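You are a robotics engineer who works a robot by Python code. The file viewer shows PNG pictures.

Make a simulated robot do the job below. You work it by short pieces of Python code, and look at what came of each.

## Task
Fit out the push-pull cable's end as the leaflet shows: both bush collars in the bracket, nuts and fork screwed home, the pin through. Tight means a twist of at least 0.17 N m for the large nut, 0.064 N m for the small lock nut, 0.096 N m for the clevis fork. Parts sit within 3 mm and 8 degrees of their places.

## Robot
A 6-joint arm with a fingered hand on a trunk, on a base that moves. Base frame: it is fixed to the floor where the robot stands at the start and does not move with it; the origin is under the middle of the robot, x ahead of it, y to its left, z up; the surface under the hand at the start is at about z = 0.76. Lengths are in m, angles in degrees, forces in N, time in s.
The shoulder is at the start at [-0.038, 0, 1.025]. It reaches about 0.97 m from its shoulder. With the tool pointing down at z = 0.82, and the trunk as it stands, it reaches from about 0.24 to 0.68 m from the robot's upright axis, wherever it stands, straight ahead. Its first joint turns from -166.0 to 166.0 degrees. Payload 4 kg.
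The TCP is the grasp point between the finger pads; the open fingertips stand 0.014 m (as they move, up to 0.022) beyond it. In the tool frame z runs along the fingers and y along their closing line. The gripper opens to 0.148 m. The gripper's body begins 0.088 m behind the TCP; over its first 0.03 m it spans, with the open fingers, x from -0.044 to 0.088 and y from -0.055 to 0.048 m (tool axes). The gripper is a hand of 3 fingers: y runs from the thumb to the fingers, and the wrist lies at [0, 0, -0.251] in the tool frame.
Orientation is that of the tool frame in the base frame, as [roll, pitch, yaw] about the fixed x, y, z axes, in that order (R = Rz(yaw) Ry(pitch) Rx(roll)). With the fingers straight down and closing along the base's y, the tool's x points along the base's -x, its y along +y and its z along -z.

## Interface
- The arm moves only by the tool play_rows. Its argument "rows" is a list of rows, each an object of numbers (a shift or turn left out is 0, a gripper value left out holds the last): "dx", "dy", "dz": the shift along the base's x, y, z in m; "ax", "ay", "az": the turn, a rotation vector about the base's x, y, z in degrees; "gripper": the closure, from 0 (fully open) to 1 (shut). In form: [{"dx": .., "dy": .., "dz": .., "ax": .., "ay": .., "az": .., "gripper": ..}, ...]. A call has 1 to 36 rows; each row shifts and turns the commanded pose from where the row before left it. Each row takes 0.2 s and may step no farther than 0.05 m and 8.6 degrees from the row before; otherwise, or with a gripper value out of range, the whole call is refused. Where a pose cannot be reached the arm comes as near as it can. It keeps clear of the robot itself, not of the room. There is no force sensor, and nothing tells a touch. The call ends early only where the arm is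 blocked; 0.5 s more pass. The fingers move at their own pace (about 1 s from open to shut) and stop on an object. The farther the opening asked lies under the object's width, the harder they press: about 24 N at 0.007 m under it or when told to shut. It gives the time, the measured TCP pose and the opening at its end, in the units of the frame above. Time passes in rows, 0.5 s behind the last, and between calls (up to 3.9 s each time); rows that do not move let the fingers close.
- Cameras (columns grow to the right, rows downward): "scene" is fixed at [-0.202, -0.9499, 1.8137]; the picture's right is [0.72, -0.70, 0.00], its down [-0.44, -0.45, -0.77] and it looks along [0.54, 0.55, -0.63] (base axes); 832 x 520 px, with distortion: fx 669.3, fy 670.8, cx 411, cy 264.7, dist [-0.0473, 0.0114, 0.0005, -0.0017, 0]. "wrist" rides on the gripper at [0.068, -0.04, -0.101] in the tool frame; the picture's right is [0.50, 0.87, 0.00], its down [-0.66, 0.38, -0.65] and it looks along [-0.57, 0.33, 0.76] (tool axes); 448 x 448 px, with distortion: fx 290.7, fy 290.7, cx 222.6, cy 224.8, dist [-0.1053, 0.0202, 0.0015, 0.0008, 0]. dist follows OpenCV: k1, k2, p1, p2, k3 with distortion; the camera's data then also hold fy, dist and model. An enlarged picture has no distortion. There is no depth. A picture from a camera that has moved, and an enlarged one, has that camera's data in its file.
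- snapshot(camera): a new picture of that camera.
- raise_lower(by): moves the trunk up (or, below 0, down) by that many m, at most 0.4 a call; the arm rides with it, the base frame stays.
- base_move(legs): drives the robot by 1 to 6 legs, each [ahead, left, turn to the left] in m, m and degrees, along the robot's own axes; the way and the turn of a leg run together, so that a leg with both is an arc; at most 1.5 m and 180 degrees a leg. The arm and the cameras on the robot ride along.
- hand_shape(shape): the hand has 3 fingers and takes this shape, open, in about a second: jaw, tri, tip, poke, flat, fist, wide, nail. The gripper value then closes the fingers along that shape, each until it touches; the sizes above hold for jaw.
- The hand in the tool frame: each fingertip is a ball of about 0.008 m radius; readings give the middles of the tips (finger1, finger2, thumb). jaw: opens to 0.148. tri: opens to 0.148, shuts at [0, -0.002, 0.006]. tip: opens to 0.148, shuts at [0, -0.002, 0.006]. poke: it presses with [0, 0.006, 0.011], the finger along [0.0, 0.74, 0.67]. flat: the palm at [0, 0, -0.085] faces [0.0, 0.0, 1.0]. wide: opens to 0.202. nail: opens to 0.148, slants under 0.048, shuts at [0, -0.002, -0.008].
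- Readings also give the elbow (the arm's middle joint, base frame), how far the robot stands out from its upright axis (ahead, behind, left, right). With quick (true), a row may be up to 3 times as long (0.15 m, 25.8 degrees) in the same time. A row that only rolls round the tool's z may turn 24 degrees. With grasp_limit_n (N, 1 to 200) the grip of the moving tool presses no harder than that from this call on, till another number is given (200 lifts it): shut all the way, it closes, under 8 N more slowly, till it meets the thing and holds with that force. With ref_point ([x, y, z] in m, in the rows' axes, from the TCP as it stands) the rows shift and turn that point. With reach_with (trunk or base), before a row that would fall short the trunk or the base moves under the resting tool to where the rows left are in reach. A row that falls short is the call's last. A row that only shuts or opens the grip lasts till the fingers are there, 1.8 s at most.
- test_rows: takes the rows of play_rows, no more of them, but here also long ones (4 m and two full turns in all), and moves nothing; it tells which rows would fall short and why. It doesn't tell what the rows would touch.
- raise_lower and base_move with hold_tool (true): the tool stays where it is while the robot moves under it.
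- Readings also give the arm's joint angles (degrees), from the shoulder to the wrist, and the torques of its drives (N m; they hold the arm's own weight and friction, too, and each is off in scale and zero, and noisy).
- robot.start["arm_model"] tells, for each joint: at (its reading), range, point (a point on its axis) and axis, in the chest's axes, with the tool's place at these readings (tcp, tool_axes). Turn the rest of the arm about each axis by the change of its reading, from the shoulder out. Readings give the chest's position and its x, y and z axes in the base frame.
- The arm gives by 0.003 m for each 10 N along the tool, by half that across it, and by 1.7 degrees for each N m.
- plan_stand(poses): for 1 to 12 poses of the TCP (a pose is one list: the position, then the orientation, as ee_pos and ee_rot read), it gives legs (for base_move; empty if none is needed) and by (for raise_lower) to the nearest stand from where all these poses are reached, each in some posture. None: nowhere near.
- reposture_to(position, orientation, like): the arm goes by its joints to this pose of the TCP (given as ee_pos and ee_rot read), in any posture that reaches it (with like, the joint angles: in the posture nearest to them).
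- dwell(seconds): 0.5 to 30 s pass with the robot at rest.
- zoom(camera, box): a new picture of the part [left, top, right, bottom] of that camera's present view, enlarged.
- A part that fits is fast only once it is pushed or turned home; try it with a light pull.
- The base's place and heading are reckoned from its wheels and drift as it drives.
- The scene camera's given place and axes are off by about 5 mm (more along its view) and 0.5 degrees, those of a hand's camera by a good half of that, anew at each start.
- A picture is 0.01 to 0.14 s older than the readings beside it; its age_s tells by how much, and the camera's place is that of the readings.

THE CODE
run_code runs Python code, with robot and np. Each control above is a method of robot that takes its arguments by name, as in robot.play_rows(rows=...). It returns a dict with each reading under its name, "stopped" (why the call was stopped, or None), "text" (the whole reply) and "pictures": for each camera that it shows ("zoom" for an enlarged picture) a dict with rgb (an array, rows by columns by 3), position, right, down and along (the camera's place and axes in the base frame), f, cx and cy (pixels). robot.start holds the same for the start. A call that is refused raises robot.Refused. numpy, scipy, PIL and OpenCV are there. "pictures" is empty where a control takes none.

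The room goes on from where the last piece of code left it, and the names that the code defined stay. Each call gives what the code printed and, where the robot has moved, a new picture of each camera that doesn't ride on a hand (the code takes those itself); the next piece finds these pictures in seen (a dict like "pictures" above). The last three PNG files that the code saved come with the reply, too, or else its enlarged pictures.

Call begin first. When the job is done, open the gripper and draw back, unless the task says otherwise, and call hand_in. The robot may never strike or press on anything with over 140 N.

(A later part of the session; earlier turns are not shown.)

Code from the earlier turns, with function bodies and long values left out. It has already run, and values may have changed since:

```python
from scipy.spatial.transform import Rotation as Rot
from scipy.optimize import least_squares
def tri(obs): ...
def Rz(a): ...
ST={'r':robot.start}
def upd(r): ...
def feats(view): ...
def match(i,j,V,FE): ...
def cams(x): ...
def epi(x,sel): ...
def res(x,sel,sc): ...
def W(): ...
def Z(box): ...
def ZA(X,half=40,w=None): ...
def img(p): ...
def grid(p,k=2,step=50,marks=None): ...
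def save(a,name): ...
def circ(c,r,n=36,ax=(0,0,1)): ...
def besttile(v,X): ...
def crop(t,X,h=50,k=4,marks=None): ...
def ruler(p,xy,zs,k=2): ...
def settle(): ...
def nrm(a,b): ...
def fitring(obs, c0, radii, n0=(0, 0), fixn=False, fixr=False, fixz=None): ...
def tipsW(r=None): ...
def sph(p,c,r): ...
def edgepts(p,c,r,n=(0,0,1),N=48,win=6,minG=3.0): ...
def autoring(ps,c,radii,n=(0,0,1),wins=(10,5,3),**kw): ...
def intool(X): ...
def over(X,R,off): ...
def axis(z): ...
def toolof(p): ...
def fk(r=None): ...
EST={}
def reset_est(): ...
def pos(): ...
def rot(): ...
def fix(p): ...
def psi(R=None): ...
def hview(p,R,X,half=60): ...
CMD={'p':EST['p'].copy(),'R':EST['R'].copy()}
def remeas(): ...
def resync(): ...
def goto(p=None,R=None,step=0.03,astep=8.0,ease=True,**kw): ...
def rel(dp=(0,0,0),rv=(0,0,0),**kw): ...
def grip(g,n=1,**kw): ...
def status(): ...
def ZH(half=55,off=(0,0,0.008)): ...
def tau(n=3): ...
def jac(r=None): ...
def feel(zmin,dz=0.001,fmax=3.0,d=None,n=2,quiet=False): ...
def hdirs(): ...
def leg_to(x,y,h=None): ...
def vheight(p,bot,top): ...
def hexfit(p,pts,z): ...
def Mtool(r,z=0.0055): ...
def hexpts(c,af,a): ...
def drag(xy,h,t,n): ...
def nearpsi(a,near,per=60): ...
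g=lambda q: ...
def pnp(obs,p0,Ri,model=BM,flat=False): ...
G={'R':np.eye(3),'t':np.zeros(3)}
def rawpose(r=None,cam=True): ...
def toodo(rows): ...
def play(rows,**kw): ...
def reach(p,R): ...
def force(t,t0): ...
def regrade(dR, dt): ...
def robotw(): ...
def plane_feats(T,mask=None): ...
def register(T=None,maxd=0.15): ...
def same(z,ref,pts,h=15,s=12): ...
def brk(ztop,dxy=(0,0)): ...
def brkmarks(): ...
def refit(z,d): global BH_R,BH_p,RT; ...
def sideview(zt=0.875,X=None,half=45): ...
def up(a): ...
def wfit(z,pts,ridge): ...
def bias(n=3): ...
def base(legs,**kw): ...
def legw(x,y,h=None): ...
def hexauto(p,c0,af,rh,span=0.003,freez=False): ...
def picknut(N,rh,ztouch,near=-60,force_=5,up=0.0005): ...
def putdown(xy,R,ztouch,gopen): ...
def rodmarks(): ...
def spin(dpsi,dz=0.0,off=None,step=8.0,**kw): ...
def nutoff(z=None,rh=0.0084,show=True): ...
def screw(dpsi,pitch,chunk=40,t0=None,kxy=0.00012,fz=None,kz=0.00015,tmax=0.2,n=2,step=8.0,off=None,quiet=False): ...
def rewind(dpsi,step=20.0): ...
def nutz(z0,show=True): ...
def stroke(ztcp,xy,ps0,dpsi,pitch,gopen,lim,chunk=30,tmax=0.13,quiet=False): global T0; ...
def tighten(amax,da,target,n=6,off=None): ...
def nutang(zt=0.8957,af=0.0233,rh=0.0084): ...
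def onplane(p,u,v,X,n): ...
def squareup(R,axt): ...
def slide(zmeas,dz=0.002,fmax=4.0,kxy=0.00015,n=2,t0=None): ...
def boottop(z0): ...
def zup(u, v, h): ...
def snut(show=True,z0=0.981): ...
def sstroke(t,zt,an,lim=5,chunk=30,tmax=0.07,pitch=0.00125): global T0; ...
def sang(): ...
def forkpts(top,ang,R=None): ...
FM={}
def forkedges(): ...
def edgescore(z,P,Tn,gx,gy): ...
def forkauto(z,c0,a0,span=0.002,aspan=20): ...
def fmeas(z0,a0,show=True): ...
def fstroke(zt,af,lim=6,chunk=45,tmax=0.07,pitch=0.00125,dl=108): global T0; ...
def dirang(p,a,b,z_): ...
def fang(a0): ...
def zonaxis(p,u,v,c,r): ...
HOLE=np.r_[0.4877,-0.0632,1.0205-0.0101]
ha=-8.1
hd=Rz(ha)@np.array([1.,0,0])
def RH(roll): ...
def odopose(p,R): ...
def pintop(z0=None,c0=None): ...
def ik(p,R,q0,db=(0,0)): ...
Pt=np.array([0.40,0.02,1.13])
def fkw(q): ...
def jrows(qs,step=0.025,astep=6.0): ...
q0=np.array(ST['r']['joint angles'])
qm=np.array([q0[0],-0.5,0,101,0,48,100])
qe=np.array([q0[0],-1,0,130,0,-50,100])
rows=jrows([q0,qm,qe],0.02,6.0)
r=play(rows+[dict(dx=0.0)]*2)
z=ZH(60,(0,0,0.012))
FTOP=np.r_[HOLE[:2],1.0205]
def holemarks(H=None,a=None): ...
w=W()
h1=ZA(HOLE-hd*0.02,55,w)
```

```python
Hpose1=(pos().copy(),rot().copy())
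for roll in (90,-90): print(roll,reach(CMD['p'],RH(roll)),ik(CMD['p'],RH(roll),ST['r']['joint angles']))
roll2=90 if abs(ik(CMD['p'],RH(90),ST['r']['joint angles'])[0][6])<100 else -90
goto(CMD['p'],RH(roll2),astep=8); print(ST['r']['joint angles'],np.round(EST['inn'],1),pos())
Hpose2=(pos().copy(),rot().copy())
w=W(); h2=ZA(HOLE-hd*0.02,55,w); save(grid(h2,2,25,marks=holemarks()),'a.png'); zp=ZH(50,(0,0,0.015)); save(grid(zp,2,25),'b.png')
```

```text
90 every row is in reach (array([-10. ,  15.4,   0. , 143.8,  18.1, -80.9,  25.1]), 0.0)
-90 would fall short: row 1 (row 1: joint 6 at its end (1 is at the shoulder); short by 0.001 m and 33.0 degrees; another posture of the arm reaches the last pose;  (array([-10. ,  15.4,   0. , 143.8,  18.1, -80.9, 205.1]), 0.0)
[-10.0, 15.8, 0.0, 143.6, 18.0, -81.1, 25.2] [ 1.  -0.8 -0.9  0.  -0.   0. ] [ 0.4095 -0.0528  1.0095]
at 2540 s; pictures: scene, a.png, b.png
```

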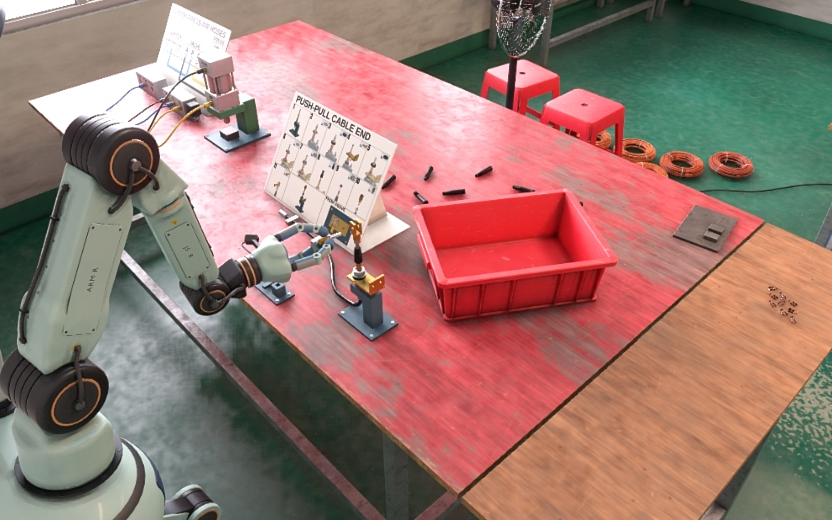

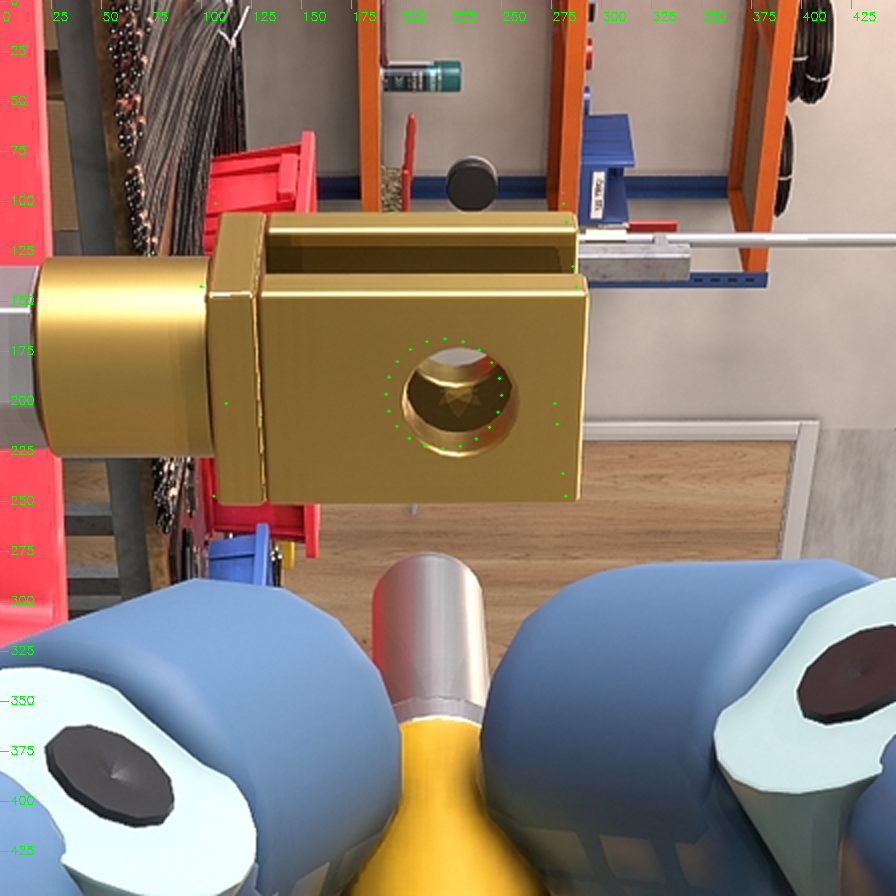

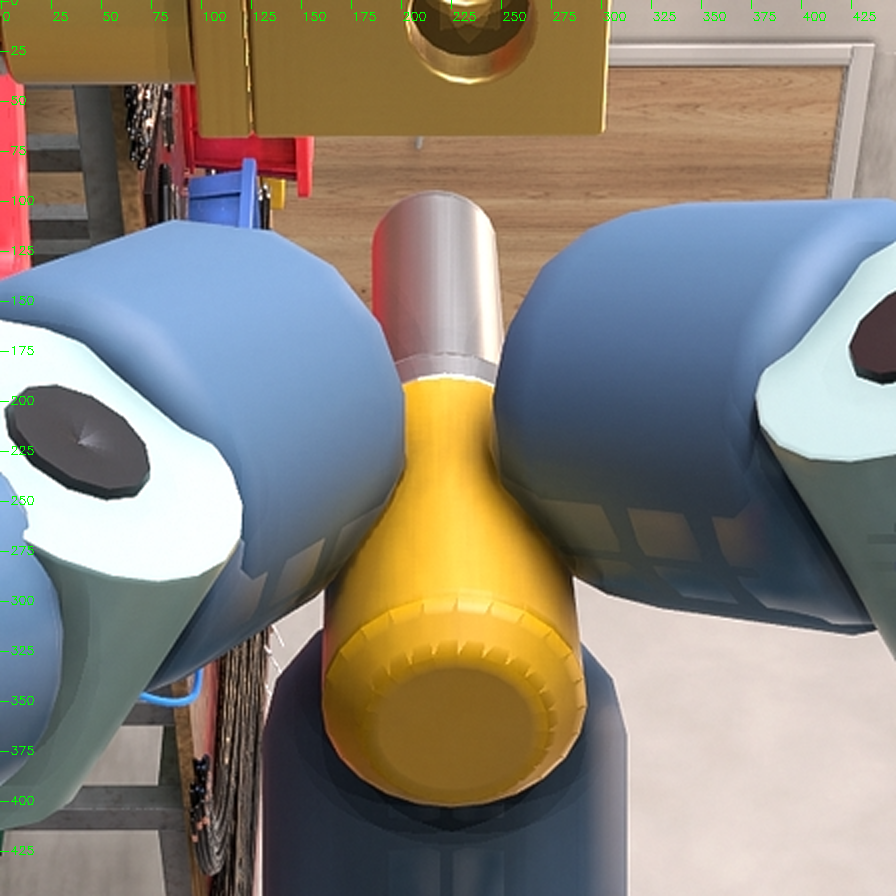

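```python
o1={'A+':(166,125),'A-':(281,125),'a+':(167,115),'a-':(280,115),'b+':(168,96),'b-':(278,96),'B+':(169,85),'B-':(277,85),'A+0':(170,298),'A-0':(275,298)}
o2={'A+':(293,147),'A-':(290,251),'a+':(292,137),'b+':(289,115),'B+':(288,106),'A+0':(105,148),'A-0':(109,252),'B+0':(109,107)}
pf,Rf,e=pnp([(h1,o1),(h2,o2)],FTOP,Rz(ha),model=FM,flat=True); af2=np.degrees(np.arctan2(Rf[1,0],Rf[0,0])); print(pf,af2,e)
for p_,o_ in ((h1,o1),(h2,o2)):
    a_,b_,e=pnp([(p_,o_)],FTOP,Rz(ha),model=FM,flat=False); print(a_,Rot.from_matrix(b_).as_euler('xyz',degrees=True),e)
Hn,e=tri([(h1,224,186),(h2,230,201)]); print('hole near',Hn,e,'rel',Rf.T@(Hn-pf))
def pinfit(z,tip_arc,top_c,L=0.0427):
    R=rot(); p=pos(); n=R[:,2]
    top=onplane(z,*top_c,p+n*-0.0072,n)
    P=np.array([intool(onplane(z,u,v,p+n*L,n)) for u,v in tip_arc])
    s=least_squares(lambda c:(np.linalg.norm(P[:,:2]-c,axis=1)-0.0039)*1000,[0,0],x_scale=1e-3)
    return intool(top),np.r_[s.x,L],s.fun.std()
hp_top,hp_tip,e=pinfit(zp,[(186.5,123),(191,108),(203,98),(217,95),(232,98),(243,108),(248,123)],(228,365)); print(hp_top,hp_tip,e)
ax_=rot()@(hp_tip-hp_top); ax_/=np.linalg.norm(ax_); print('pin dir',ax_,'yaw',np.degrees(np.arctan2(ax_[1],ax_[0])),'pitch',np.degrees(np.arcsin(ax_[2])),'tip',pos()+rot()@hp_tip)
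```

```text
[ 0.4871 -0.0631  1.0218] -7.792178235323445 2.8029194838303604
[ 0.4865 -0.0627  1.0225] [-0.2753  0.7077 -8.3218] 0.6162147360722994
[ 0.4852 -0.0625  1.0213] [-0.1547  0.2237 -8.8396] 1.0372312992347452
hole near [ 0.4787 -0.0621  1.0121] [0.53, 0.53] rel [-0.0084 -0.0001 -0.0097]
[-0.001   0.0007 -0.0072] [-0.0025  0.0008  0.0427] 0.02364287807960023
pin dir [ 0.9857 -0.1678 -0.0124] yaw -9.661223398310016 pitch -0.7115788707408447 tip [ 0.4514 -0.0613  1.0089]
at 2540 s; pictures: none, as the robot has not moved
```

```python
HN=np.array([0.4783,-0.0620,1.0119]); ha=-8.1; hd=Rz(ha)@np.array([1.,0,0]); HOLE=HN+hd*0.0088
def alignR(R,axt,frac=1.0):
    a=R@axt; a/=np.linalg.norm(a); v=np.cross(a,hd); return Rot.from_rotvec(v*frac).as_matrix()@R
Ri=alignR(RH(90),hp_tip-hp_top,0.6)
goto(over(HN-hd*0.004,Ri,hp_tip)-bias(1),Ri,step=0.006); print(np.round(EST['inn'],1),'tip rel',np.round(Rz(ha).T@(pos()+rot()@hp_tip-HN)*1000,1))
w=W(); h3=ZA(HN-hd*0.005,42,w); X=pos()+rot()@hp_tip
save(grid(h3,2,25,marks=holemarks()+[circ(X,0.0039,20,hd)]),'a.png')
```

```text
[ 1.7 -2.1 -1.3 -0.2  0.1  0.1] tip rel [-3.2 -1.1 -0.5]
at 2541 s; pictures: scene, a.png
```

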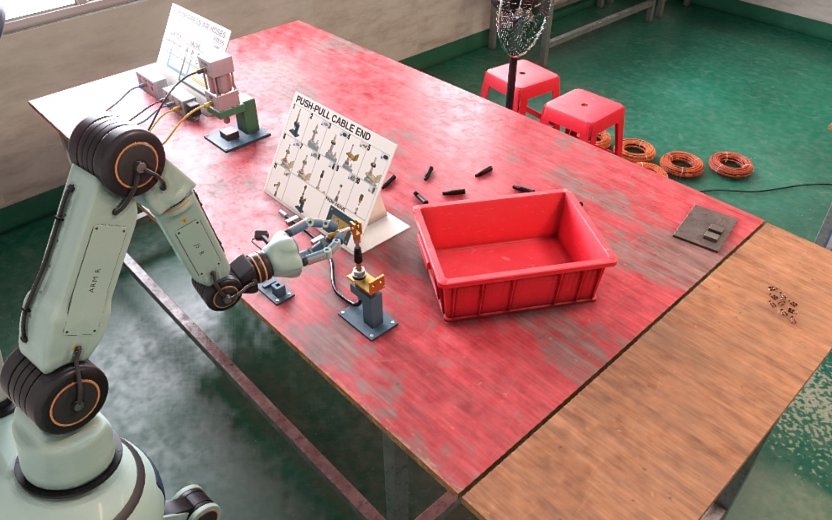

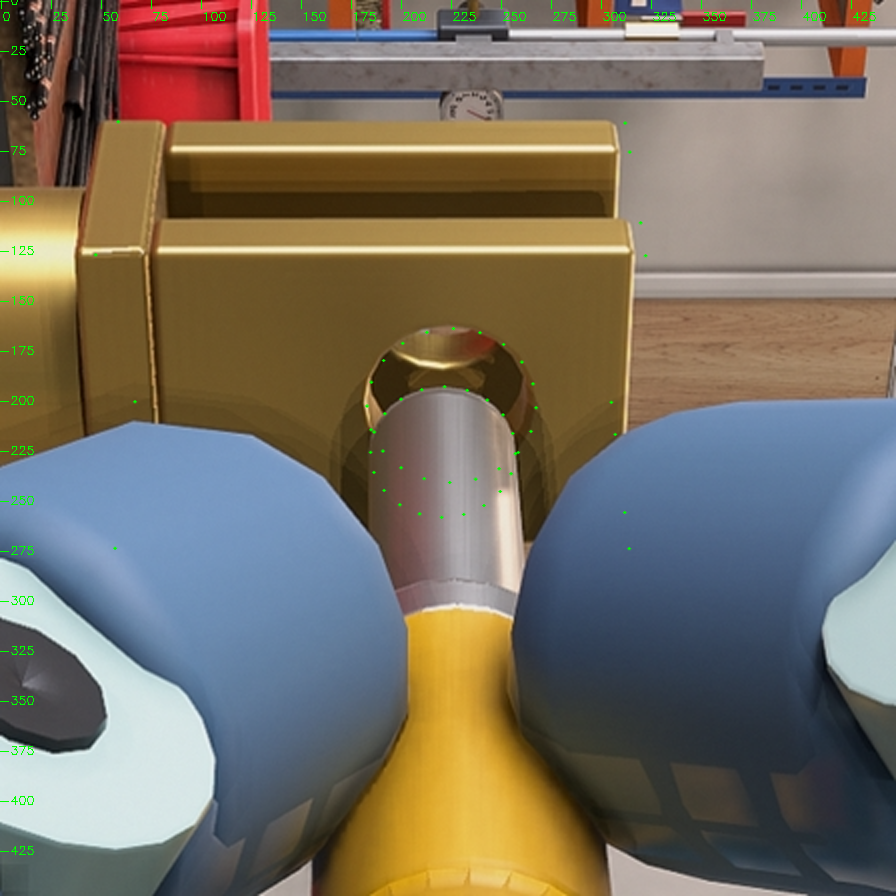

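```python
ey=Rz(ha)@np.array([0,1.,0]); ez=np.array([0,0,1.])
rel(ey*0.0004+ez*0.0002,step=0.002); T0=tau(8)
def feed(depth,ds=0.0015,fmax=4.0,k=0.0002,n=3):
    while True:
        X=Rz(ha).T@(pos()+rot()@hp_tip-HN)
        if X[0]>=depth-0.0003: return False
        rel(hd*min(ds,max(depth-X[0],0.0007)),step=0.003); F=Rz(ha).T@force(tau(n),T0); X=Rz(ha).T@(pos()+rot()@hp_tip-HN)
        print('tip',np.round(X*1000,1),'F',np.round(F,1),'g',ST['r']['grip_width'])
        if -F[0]>fmax: return True
        if np.linalg.norm(F[1:])>1.0: rel(ey*np.clip(F[1]*k,-0.0005,0.0005)+ez*np.clip(F[2]*k,-0.0005,0.0005),step=0.002)
print(feed(0.009))
w=W(); h3=ZA(HN,42,w); save(grid(h3,2,25),'a.png')
```

```text
tip [-1.8  1.1 -0.9] F [0.1 0.  0. ] g 0.008
tip [-0.7  1.5 -0.5] F [ 0.4  0.1 -0.1] g 0.0081
tip [ 0.5  0.7 -0.8] F [0.  0.  0.1] g 0.0081
tip [ 2.1  0.8 -0.8] F [-0.4 -0.3  0. ] g 0.0081
tip [ 2.8  0.7 -0.3] F [-0.8 -0.4  0.2] g 0.0081
tip [4.5 0.9 0. ] F [-0.1 -0.5 -0.1] g 0.0081
tip [ 6.6  0.6 -0.9] F [-0.6 -0.3  0.1] g 0.0081
tip [7.6 1.  0.7] F [-1.1 -1.  -0.4] g 0.0081
tip [9.8 1.  0.7] F [-0.6 -0.5 -0.4] g 0.0081
False
at 2554 s; pictures: scene, a.png
```

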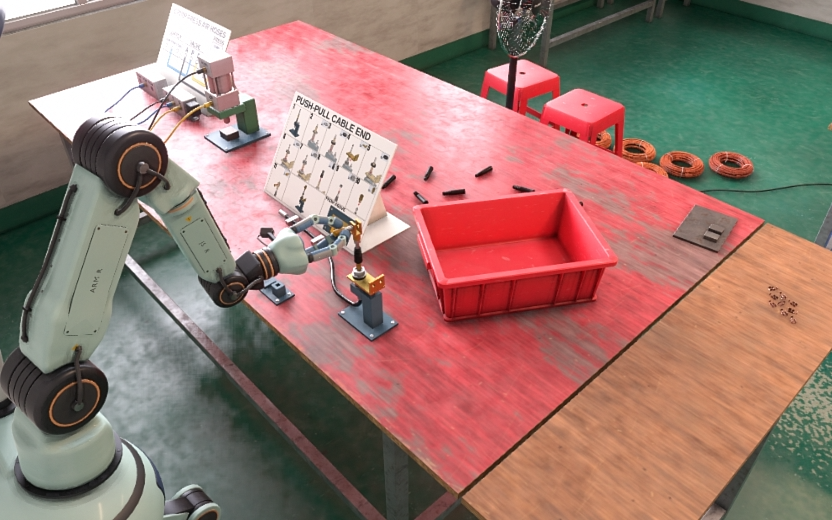

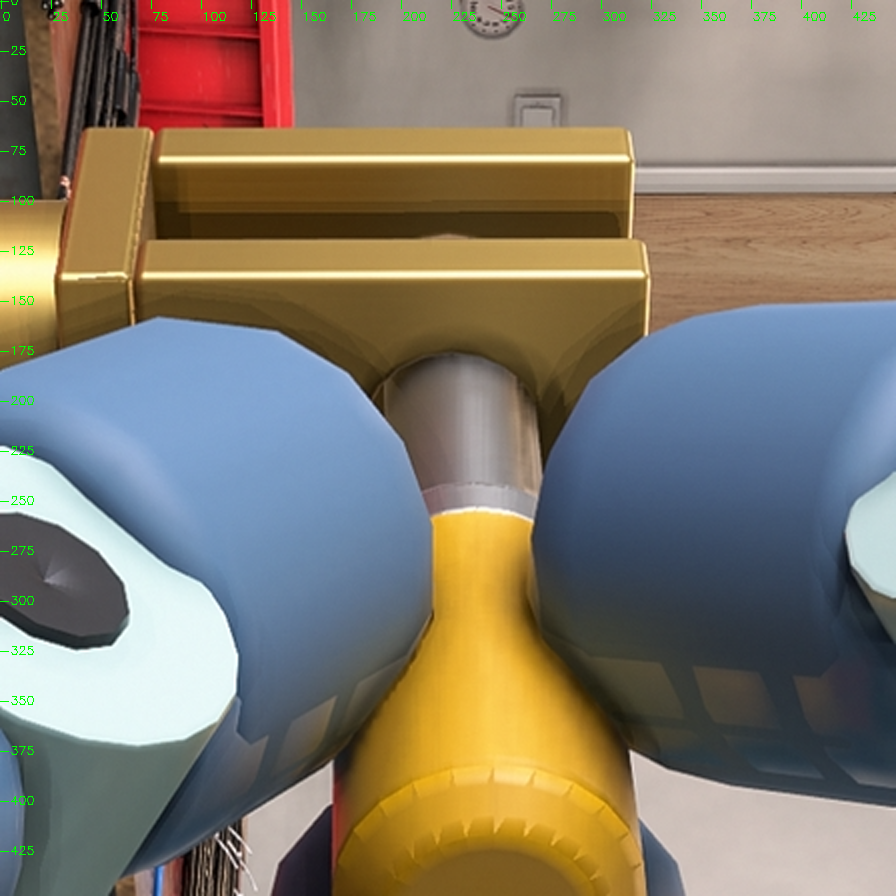

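```python
rel(-ey*0.0005-ez*0.0004,step=0.002)
print(feed(0.028,fmax=4.0))
w=W(); h3=ZA(HN,48,w); save(grid(h3,2,25),'a.png')
```

```text
tip [11.5  0.6 -0.7] F [-0.5 -0.7  0.1] g 0.0081
tip [12.2  1.  -0.7] F [-1.  -0.8  0.1] g 0.0092
tip [13.   0.6 -0.5] F [ 0.  -0.2 -0.1] g 0.0093
tip [14.4  0.4 -0.6] F [-0.2 -0.5 -0. ] g 0.0104
tip [17.2 -0.7  0.4] F [-1.4 -0.8  0.1] g 0.0096
tip [18.9 -0.9 -0.3] F [-1.  -0.3  0.2] g 0.0096
tip [20.5 -0.2 -0.5] F [-1.2 -0.5 -0. ] g 0.0096
tip [21.5  0.2  0.2] F [-1.4 -0.7  0.1] g 0.0097
tip [22.9 -0.6  0.2] F [-1.7 -0.9  0. ] g 0.0092
tip [24.5 -0.3 -0.3] F [-0.9 -0.8 -0.1] g 0.0092
tip [25.5  0.4 -0.5] F [-1.  -1.6 -0.1] g 0.0091
tip [27.2  0.1 -0.4] F [-1.4 -1.6 -0. ] g 0.0088
tip [27.1  0.2  0.2] F [-5.2 -2.5  0.1] g 0.0092
True
at 2572 s; pictures: scene, a.png
```

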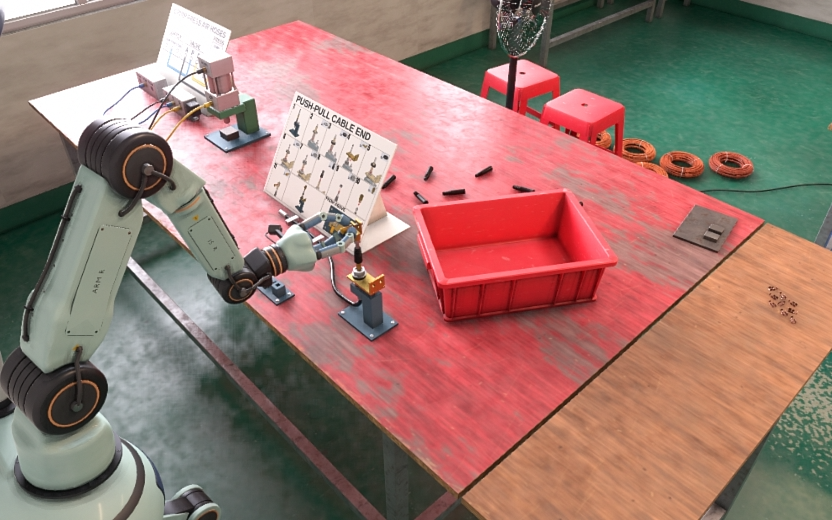

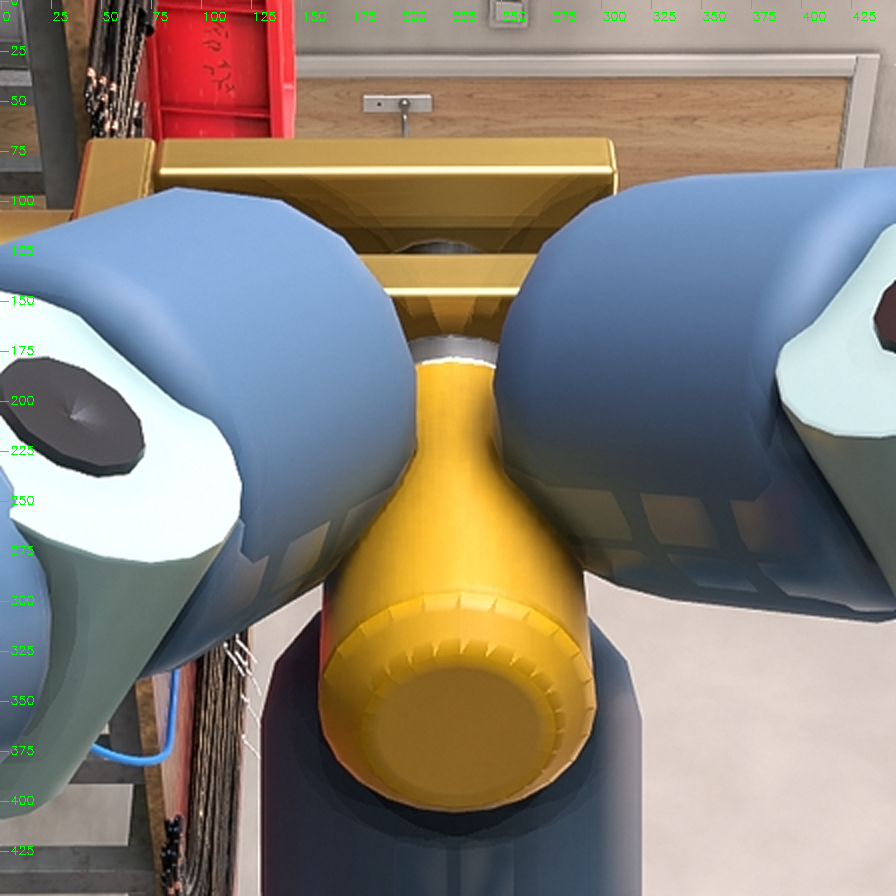

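```python
rel(-ey*0.0005,step=0.002)
def Fl(n=3): return Rz(ha).T@force(tau(n),T0)
def tiprel(): return np.round(Rz(ha).T@(pos()+rot()@hp_tip-HN)*1000,1)
print(tiprel(),np.round(Fl(),1))
for i in range(6):
    rel(hd*0.0009,step=0.002); F=Fl(); print('push',tiprel(),np.round(F,1),ST['r']['fingertips'])
    if -F[0]>10: break
    if abs(F[1]+0.8)>1.0: rel(ey*np.clip((F[1]+0.8)*0.0002,-0.0004,0.0004),step=0.002)
za=ZA(HN,48)
for i in range(10):
    rel(-hd*0.0008,step=0.002); F=Fl(); print('pull',tiprel(),np.round(F,1))
    if F[0]>1.8: break
zb=ZA(HN,48); save(np.hstack([img(za),img(zb)]),'a.png')
```

```text
[26.9  0.1 -0.2] [-5.9 -0.4  1.1]
push [27.2 -0.4 -0.1] [-5.9  0.1  0.1] [[0.0105, 0.0064, 0.0057], [-0.0114, 0.0058, 0.0045], [-0.0004, -0.0112, 0.0057]]
push [27.2 -0.5  0.4] [-8.4  0.1 -0.1] [[0.0105, 0.0064, 0.0057], [-0.0114, 0.0058, 0.0045], [-0.0004, -0.0112, 0.0057]]
push [27.  -0.5  0.1] [-8.6 -0.  -0.1] [[0.0105, 0.0064, 0.0057], [-0.0114, 0.0058, 0.0045], [-0.0004, -0.0112, 0.0057]]
push [27.2 -0.3  0. ] [-9.8 -1.4 -0.1] [[0.0105, 0.0064, 0.0057], [-0.0114, 0.0058, 0.0045], [-0.0004, -0.0112, 0.0057]]
push [27.7 -0.7  0.3] [-11.3  -0.8   0.2] [[0.0093, 0.0056, 0.0056], [-0.0114, 0.0058, 0.0045], [-0.0004, -0.0112, 0.0057]]
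pull [27.7 -0.7  0.5] [-9.8  0.7 -2.6]
pull [27.7 -0.6  0.7] [-8.8 -0.1 -0.3]
pull [28.1 -0.2  0.3] [-7.4 -1.2 -0.4]
pull [27.7  0.3  0.2] [-7.2 -1.2 -0.2]
pull [27.5  0.1  0.1] [-4.  -1.  -0.2]
pull [27.5 -0.8  0.5] [-1.6 -0.5 -0.2]
pull [27.1 -0.6  0.3] [-1.8 -0.2 -0.3]
pull [27.1 -0.6  0.2] [-1.2 -0.1 -0.2]
pull [25.7 -0.8  0.6] [-1.4 -0.1 -0. ]
pull [24.8  0.   0.6] [-0.6 -0.6 -0.2]
at 2604 s; pictures: scene, a.png
```

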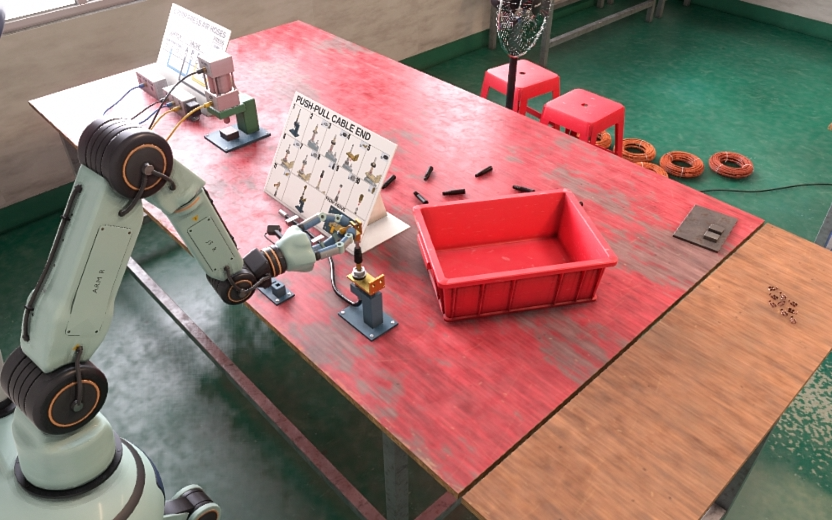

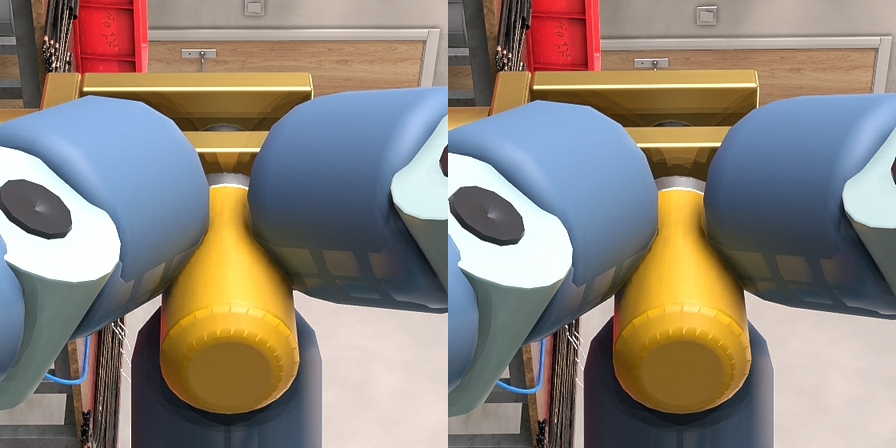

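```python
for i in range(8):
    rel(hd*0.001,step=0.002); F=Fl(2); print('push',tiprel(),np.round(F,1))
    if -F[0]>6: break
rel(-hd*0.0012,step=0.002); print(np.round(Fl(2),1))
grip(0.76,3); z0_=ZA(HN,55); TCPin=pos().copy()
rel(-hd*0.04,step=0.008); grip(0.45,1)
Rtop=Rot.from_rotvec(ey*45,degrees=True).as_matrix()@RH(180)
Ptop=HOLE+[0,0,0.06]-hd*0.012
goto(CMD['p']+[0,0,0.07],RH(180),step=0.02); print(reach(Ptop,Rtop), ik(Ptop,Rtop,ST['r']['joint angles']))
save(grid(z0_,2,25),'a.png')
```

```text
push [25.8 -1.   1. ] [-1.2 -0.1 -0.1]
push [26.8 -0.7  0.6] [-1.2 -0.  -0.3]
push [27.2 -0.9  0.9] [-2.8 -1.1 -1.9]
push [27.4 -0.7  0.8] [-3.7 -1.  -1.7]
push [27.6 -1.   0.8] [-4.4 -1.1 -1.4]
push [28.1 -0.5  0.9] [-7.  -1.7 -0.8]
[-3.7  0.  -1.3]
every row is in reach (array([ -4.9,   1. ,   0. , 107.5, -31.2,  19. , 158.3]), 0.0)
at 2621 s; pictures: scene, a.png
```

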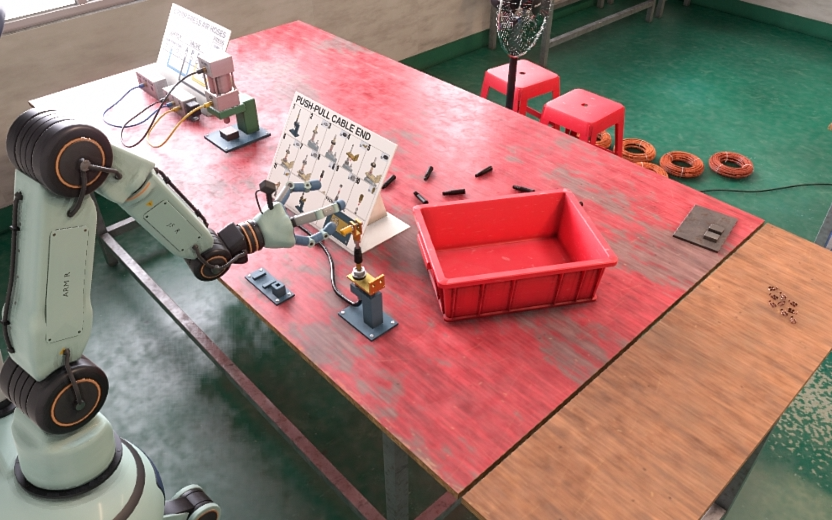

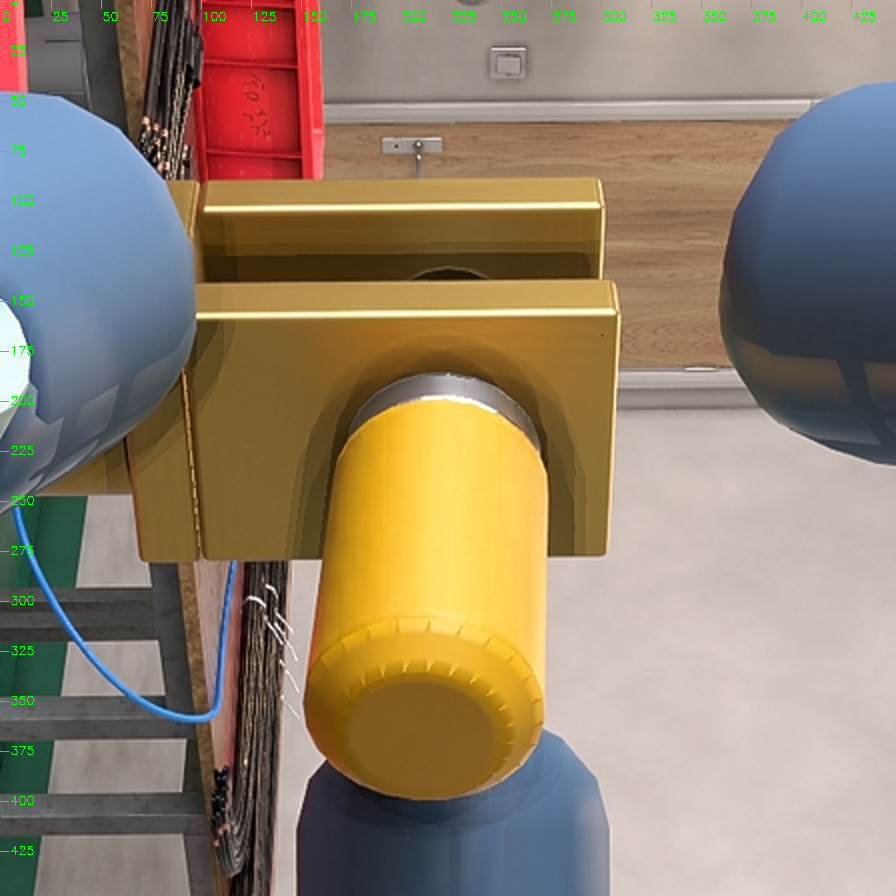

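```python
Rv=Rot.from_rotvec(ey*22,degrees=True).as_matrix()@RH(180)
Pv=HOLE+[0,0,0.035]+ey*0.0-hd*0.03
print(reach(Pv+[0,0,0.04],Rv),ik(Pv,Rv,ST['r']['joint angles']))
grip(0.2,1); print(ST['r']['fingertips'])
goto(Pv+[0,0,0.05],Rv,step=0.015,astep=5); print(np.round(tipsW(),3))
w=W(); v1=ZA(HOLE-hd*0.008,42,w); save(grid(v1,2,25,marks=holemarks()),'a.png'); save(img(w),'b.png')
```

```text
every row is in reach (array([ -7.4,   1.2,   0. , 128.9,  28.8, -31.6,  99.4]), 0.0)
[[0.0574, 0.0336, 0.0066], [-0.0578, 0.0339, 0.0055], [0.0005, -0.0666, 0.006]]
[[ 0.468 -0.118  1.124]
 [ 0.439 -0.056  1.032]
 [ 0.485 -0.004  1.125]]
at 2623 s; pictures: scene, a.png, b.png
```

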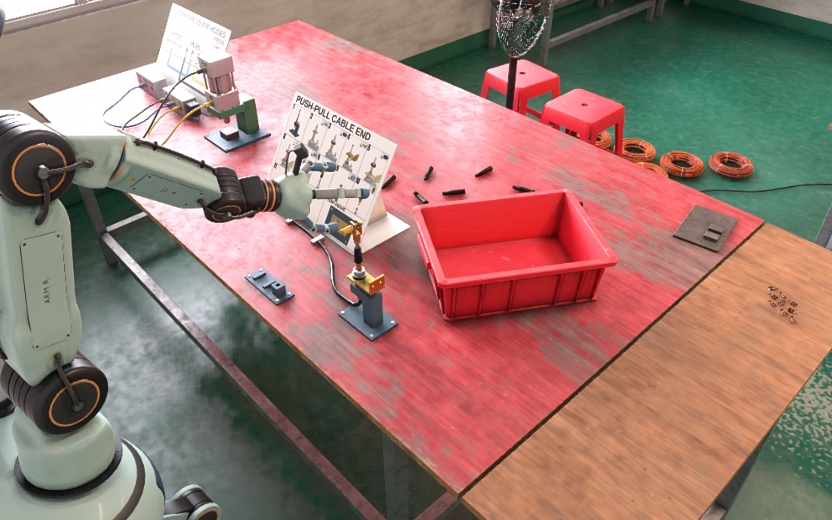

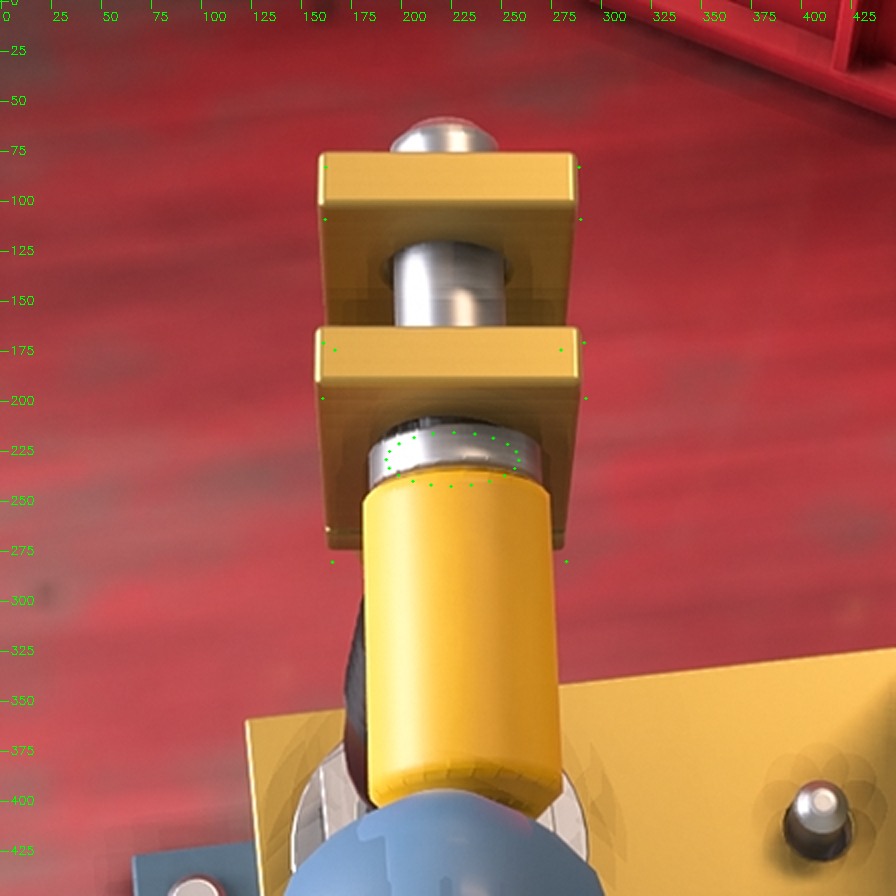

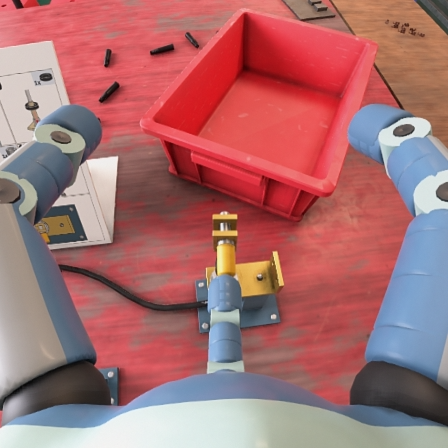

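```python
o={'A+':(158,189),'A-':(290,189),'a+':(158,163.5),'a-':(290,163.5),'b+':(159,102),'b-':(288,102),'B+':(159,77),'B-':(288,77),'A+0':(164,274),'A-0':(283,274)}
a_,b_,e=pnp([(v1,o)],HOLE+[0,0,0.0101],Rz(ha),model=FM,flat=True); print(a_,np.degrees(np.arctan2(b_[1,0],b_[0,0])),e)
rel(-hd*0.03+ez*0.01,step=0.015); grip(0.74,2)
goto(HN-hd*0.062+ez*0.04,RH(180),step=0.015,astep=5); goto(HN-hd*0.058-ez*0.0008,step=0.012); print(np.round(EST['inn'],1))
goto(HN-hd*0.040-ez*0.0008-bias(1),step=0.006); print(np.round(Rz(ha).T@(pos()-HN)*1000,1))
w=W(); v2=ZA(HN-hd*0.012,50,w); save(grid(v2,2,25,marks=holemarks()+[circ(HN-hd*0.026-ez*0.002,0.0037,16,hd)]),'a.png')
```

```text
[ 0.4878 -0.063   1.0229] -8.021801065715461 1.039581453695776
[ 2.2 -0.2 -0.9 -0.  -0.2  0.1]
[-39.7  -0.4  -1.2]
at 2631 s; pictures: scene, a.png
```

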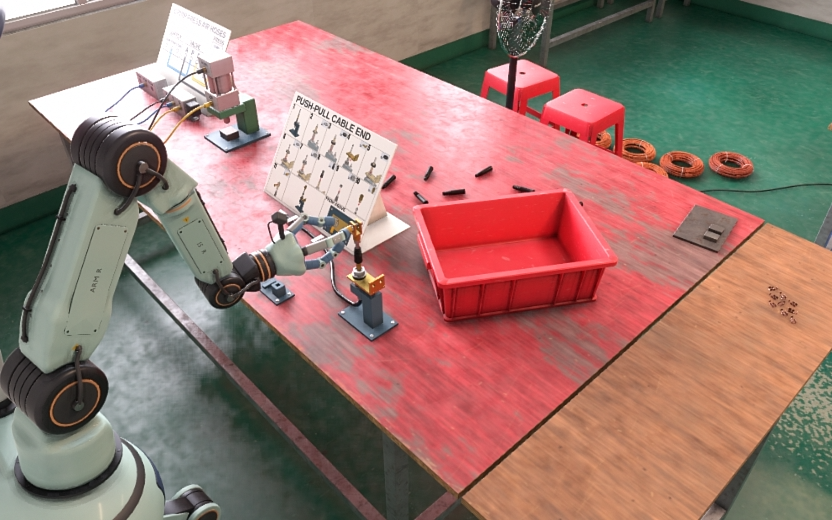

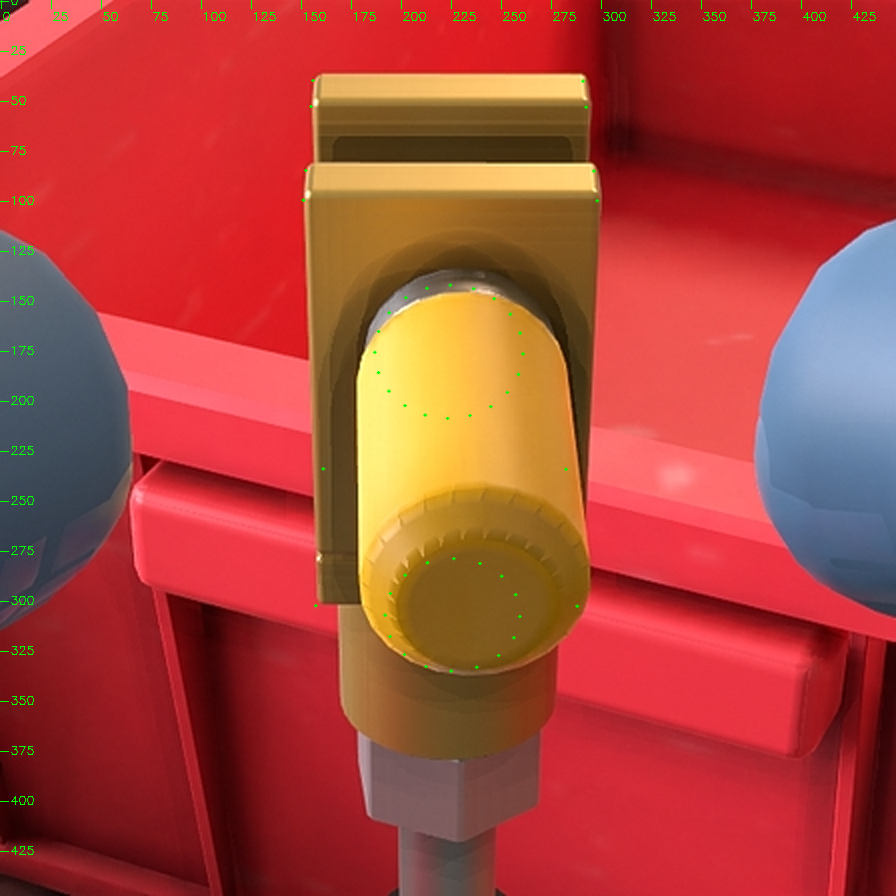

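```python
Xg=HN-hd*0.0245-ey*0.0003-ez*0.0003
goto(Xg-bias(1),step=0.005); d=Xg-pos(); print(np.round(d*1000,1))
if np.linalg.norm(d)>0.0007: rel(d*0.8,step=0.002)
T0=tau(8); grip(0.87,2); r=grip(1.0,3,grasp_limit_n=8); F=Fl(); print(r['grip_width'],r['fingertips'],np.round(F,1))
def tcprel(): return np.round(Rz(ha).T@(pos()-HN)*1000,1)
def comply(F):
    if np.linalg.norm(F[1:])>1.0: rel(ey*np.clip(F[1]*0.0002,-0.0005,0.0005)+ez*np.clip(F[2]*0.0002,-0.0005,0.0005),step=0.002)
comply(F); r=grip(1.0,2,grasp_limit_n=18); F=Fl(); print(np.round(F,1)); comply(F)
za=ZA(HN-hd*0.005,48)
for i in range(14):
    rel(hd*0.001,step=0.002); F=Fl(); print('push',tcprel(),np.round(F,1),ST['r']['grip_width'])
    if -F[0]>19: break
    comply(F)
zb=ZA(HN-hd*0.005,48); save(np.hstack([img(za),img(zb)]),'a.png')
```

```text
[ 0.8 -0.   1.6]
0.0082 [[0.0112, 0.0058, 0.0057], [-0.0108, 0.0064, 0.0057], [0.0006, -0.0112, 0.0062]] [ 0.2  0.1 -0.1]
[ 0.1 -0.  -0.1]
push [-23.8   0.1  -0.1] [ 0.3 -0.2 -0.1] 0.0088
push [-23.3   0.3   0.1] [-0.4 -0.2 -0.1] 0.0088
push [-23.1   0.5   0.4] [-2.9 -0.1  0.1] 0.0082
push [-22.8   0.3   0.5] [-4.1  0.6 -0.2] 0.0082
push [-22.6  -0.1   0.1] [-6.7  1.5 -0.1] 0.0085
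push [-22.4   0.6   0.1] [-10.4   0.1  -0.1] 0.0086
push [-22.3   0.5   0.1] [-11.5  -0.2  -0.1] 0.0086
push [-21.7   0.2   0.8] [-13.1  -0.3  -2. ] 0.0085
push [-21.5  -0.1   0.8] [-15.1   1.1  -0.6] 0.009
push [-21.4   0.1   0.2] [-16.5  -0.6  -0.4] 0.0088
push [-21.1   0.2   0.4] [-18.3  -0.5  -0.5] 0.0093
push [-20.8   0.2  -0.3] [-20.6   1.1  -0.6] 0.0095
at 2654 s; pictures: scene, a.png
```

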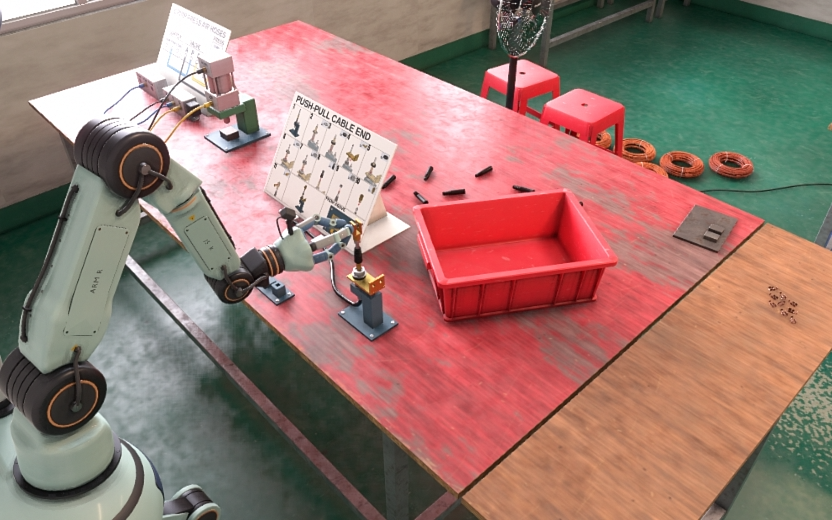

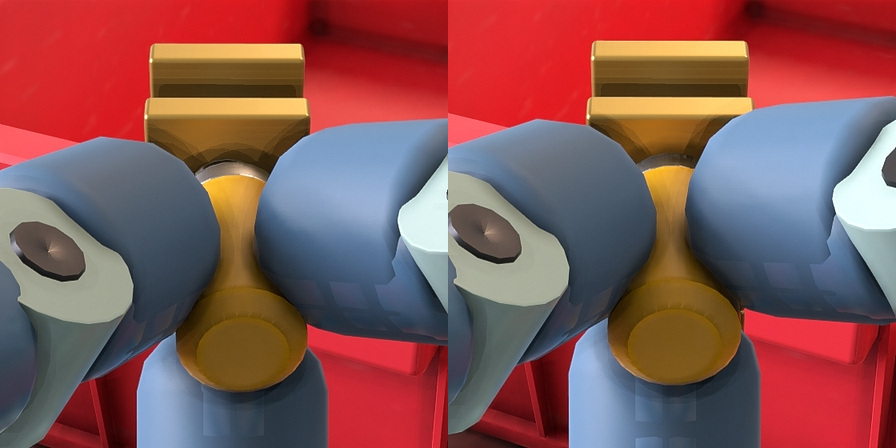

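```python
rel(-hd*0.006,step=0.002); F=Fl(); print(tcprel(),np.round(F,1)); comply(F)
ims=[img(ZA(HN-hd*0.005,48))]
for i in range(10):
    rel(-hd*0.0008,step=0.002); F=Fl(); print('pull',tcprel(),np.round(F,1))
    if F[0]>2.5 or tcprel()[0]<-24.8: break
ims.append(img(ZA(HN-hd*0.005,48))); save(np.hstack(ims),'a.png')
```

```text
[-20.7  -0.1   0.5] [-8.7  0.6 -0.3]
pull [-20.9  -0.5   0.5] [-6.8  1.8 -0.5]
pull [-20.9   0.    0.7] [-6.8 -0.2 -0.4]
pull [-21.1  -0.1   0.6] [-4.6 -0.3 -0.3]
pull [-21.6   1.    0.6] [-2.8 -0.9 -0.4]
pull [-21.9   1.5   0.5] [-0.9 -0.2 -0.3]
pull [-22.7   1.4   0.6] [ 0.  -0.9 -0.3]
pull [-23.4   0.6   0.1] [ 0.1  0.1 -0.4]
pull [-23.3   0.3   1. ] [-0.1  0.1 -0.3]
pull [-25.    0.5   0.9] [-0.6 -0.1 -0.2]
at 2665 s; pictures: scene, a.png
```

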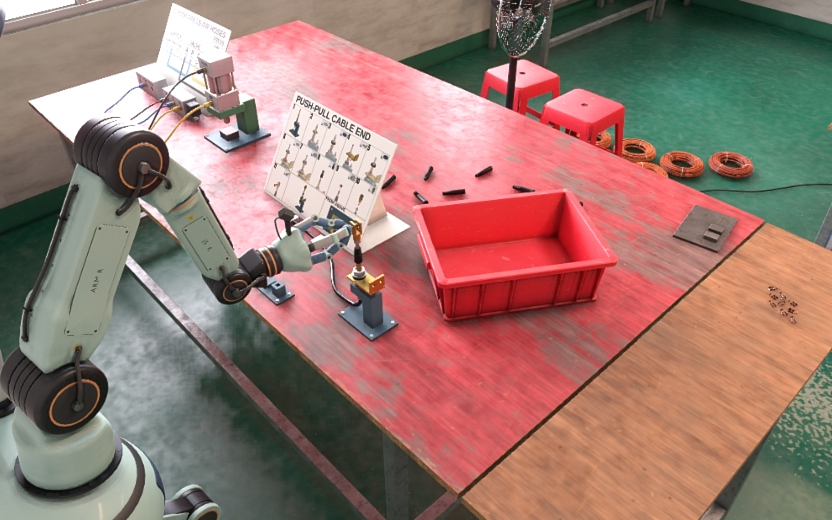

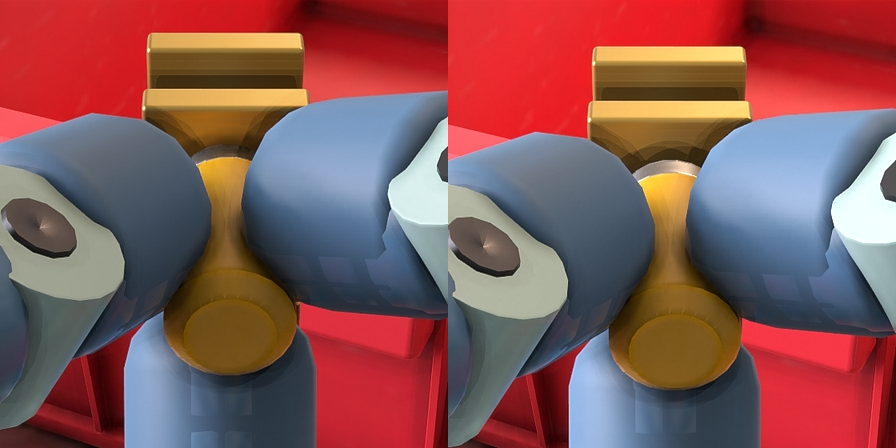

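```python
grip(1.0,2,grasp_limit_n=6)
for i in range(10):
    rel(hd*0.001,step=0.002); F=Fl(2); print('push',tcprel(),np.round(F,1))
    if -F[0]>3.5: break
    comply(F)
grip(1.0,3,grasp_limit_n=3); print(np.round(Fl(),1))
grip(0.9,3); grip(0.85,2); grip(0.78,2); print(tcprel())
v3=ZA(HN-hd*0.012,50)
rel(-hd*0.03,step=0.006)
save(grid(v3,2,25,marks=holemarks()),'a.png')
```

```text
push [-22.6   1.1   0.8] [ 0.2 -0.4 -0.2]
push [-22.3   0.5   1. ] [-1.3  0.2 -0.1]
push [-22.1   0.9   0.8] [-3.  -0.1 -0. ]
push [-22.6   0.7   0.6] [-4.5  0.3 -0.2]
[-3.3  0.1 -0.6]
[-20.9   0.7   0.1]
at 2676 s; pictures: scene, a.png
```

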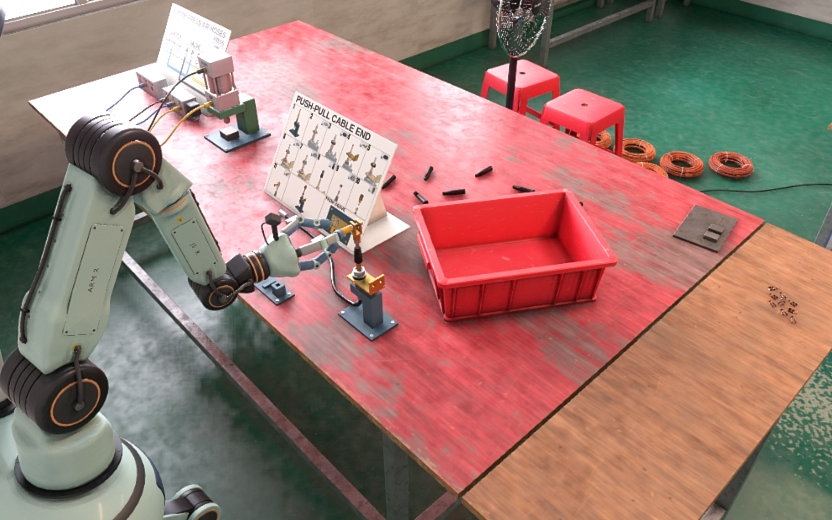

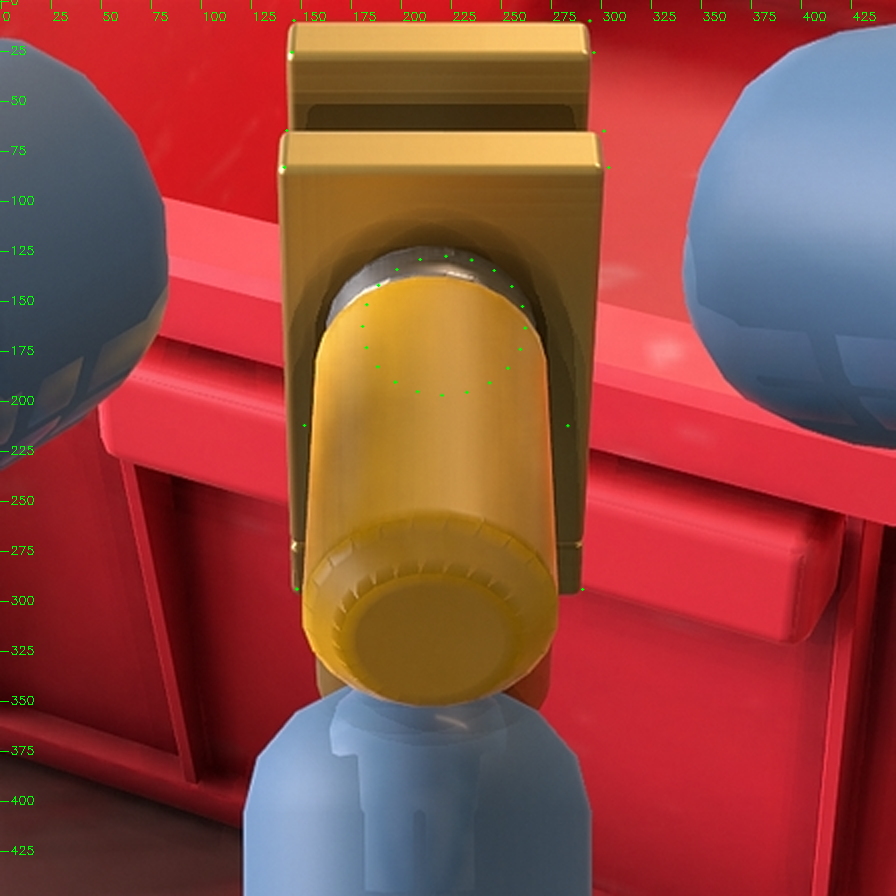

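```python
rel(-hd*0.01,step=0.01); goto(CMD['p']+[0,0,0.10],step=0.025); goto(Pv+[0,0,0.068],Rv,step=0.015,astep=5); grip(0.2,1); print(np.round(tipsW(),3))
w=W(); v1=ZA(HOLE-hd*0.008,40,w)
c_,a_=forkauto(v1,HOLE+[0,0,0.0106],ha,span=0.0021,aspan=4); print(c_,a_)
save(grid(v1,2,25,marks=[forkpts(c_,a_)]),'a.png')
```

```text
[[ 0.469 -0.119  1.143]
 [ 0.441 -0.055  1.049]
 [ 0.485 -0.004  1.142]]
[ 0.4877 -0.0634  1.0225] -8.4214238168704
at 2682 s; pictures: scene, a.png
```

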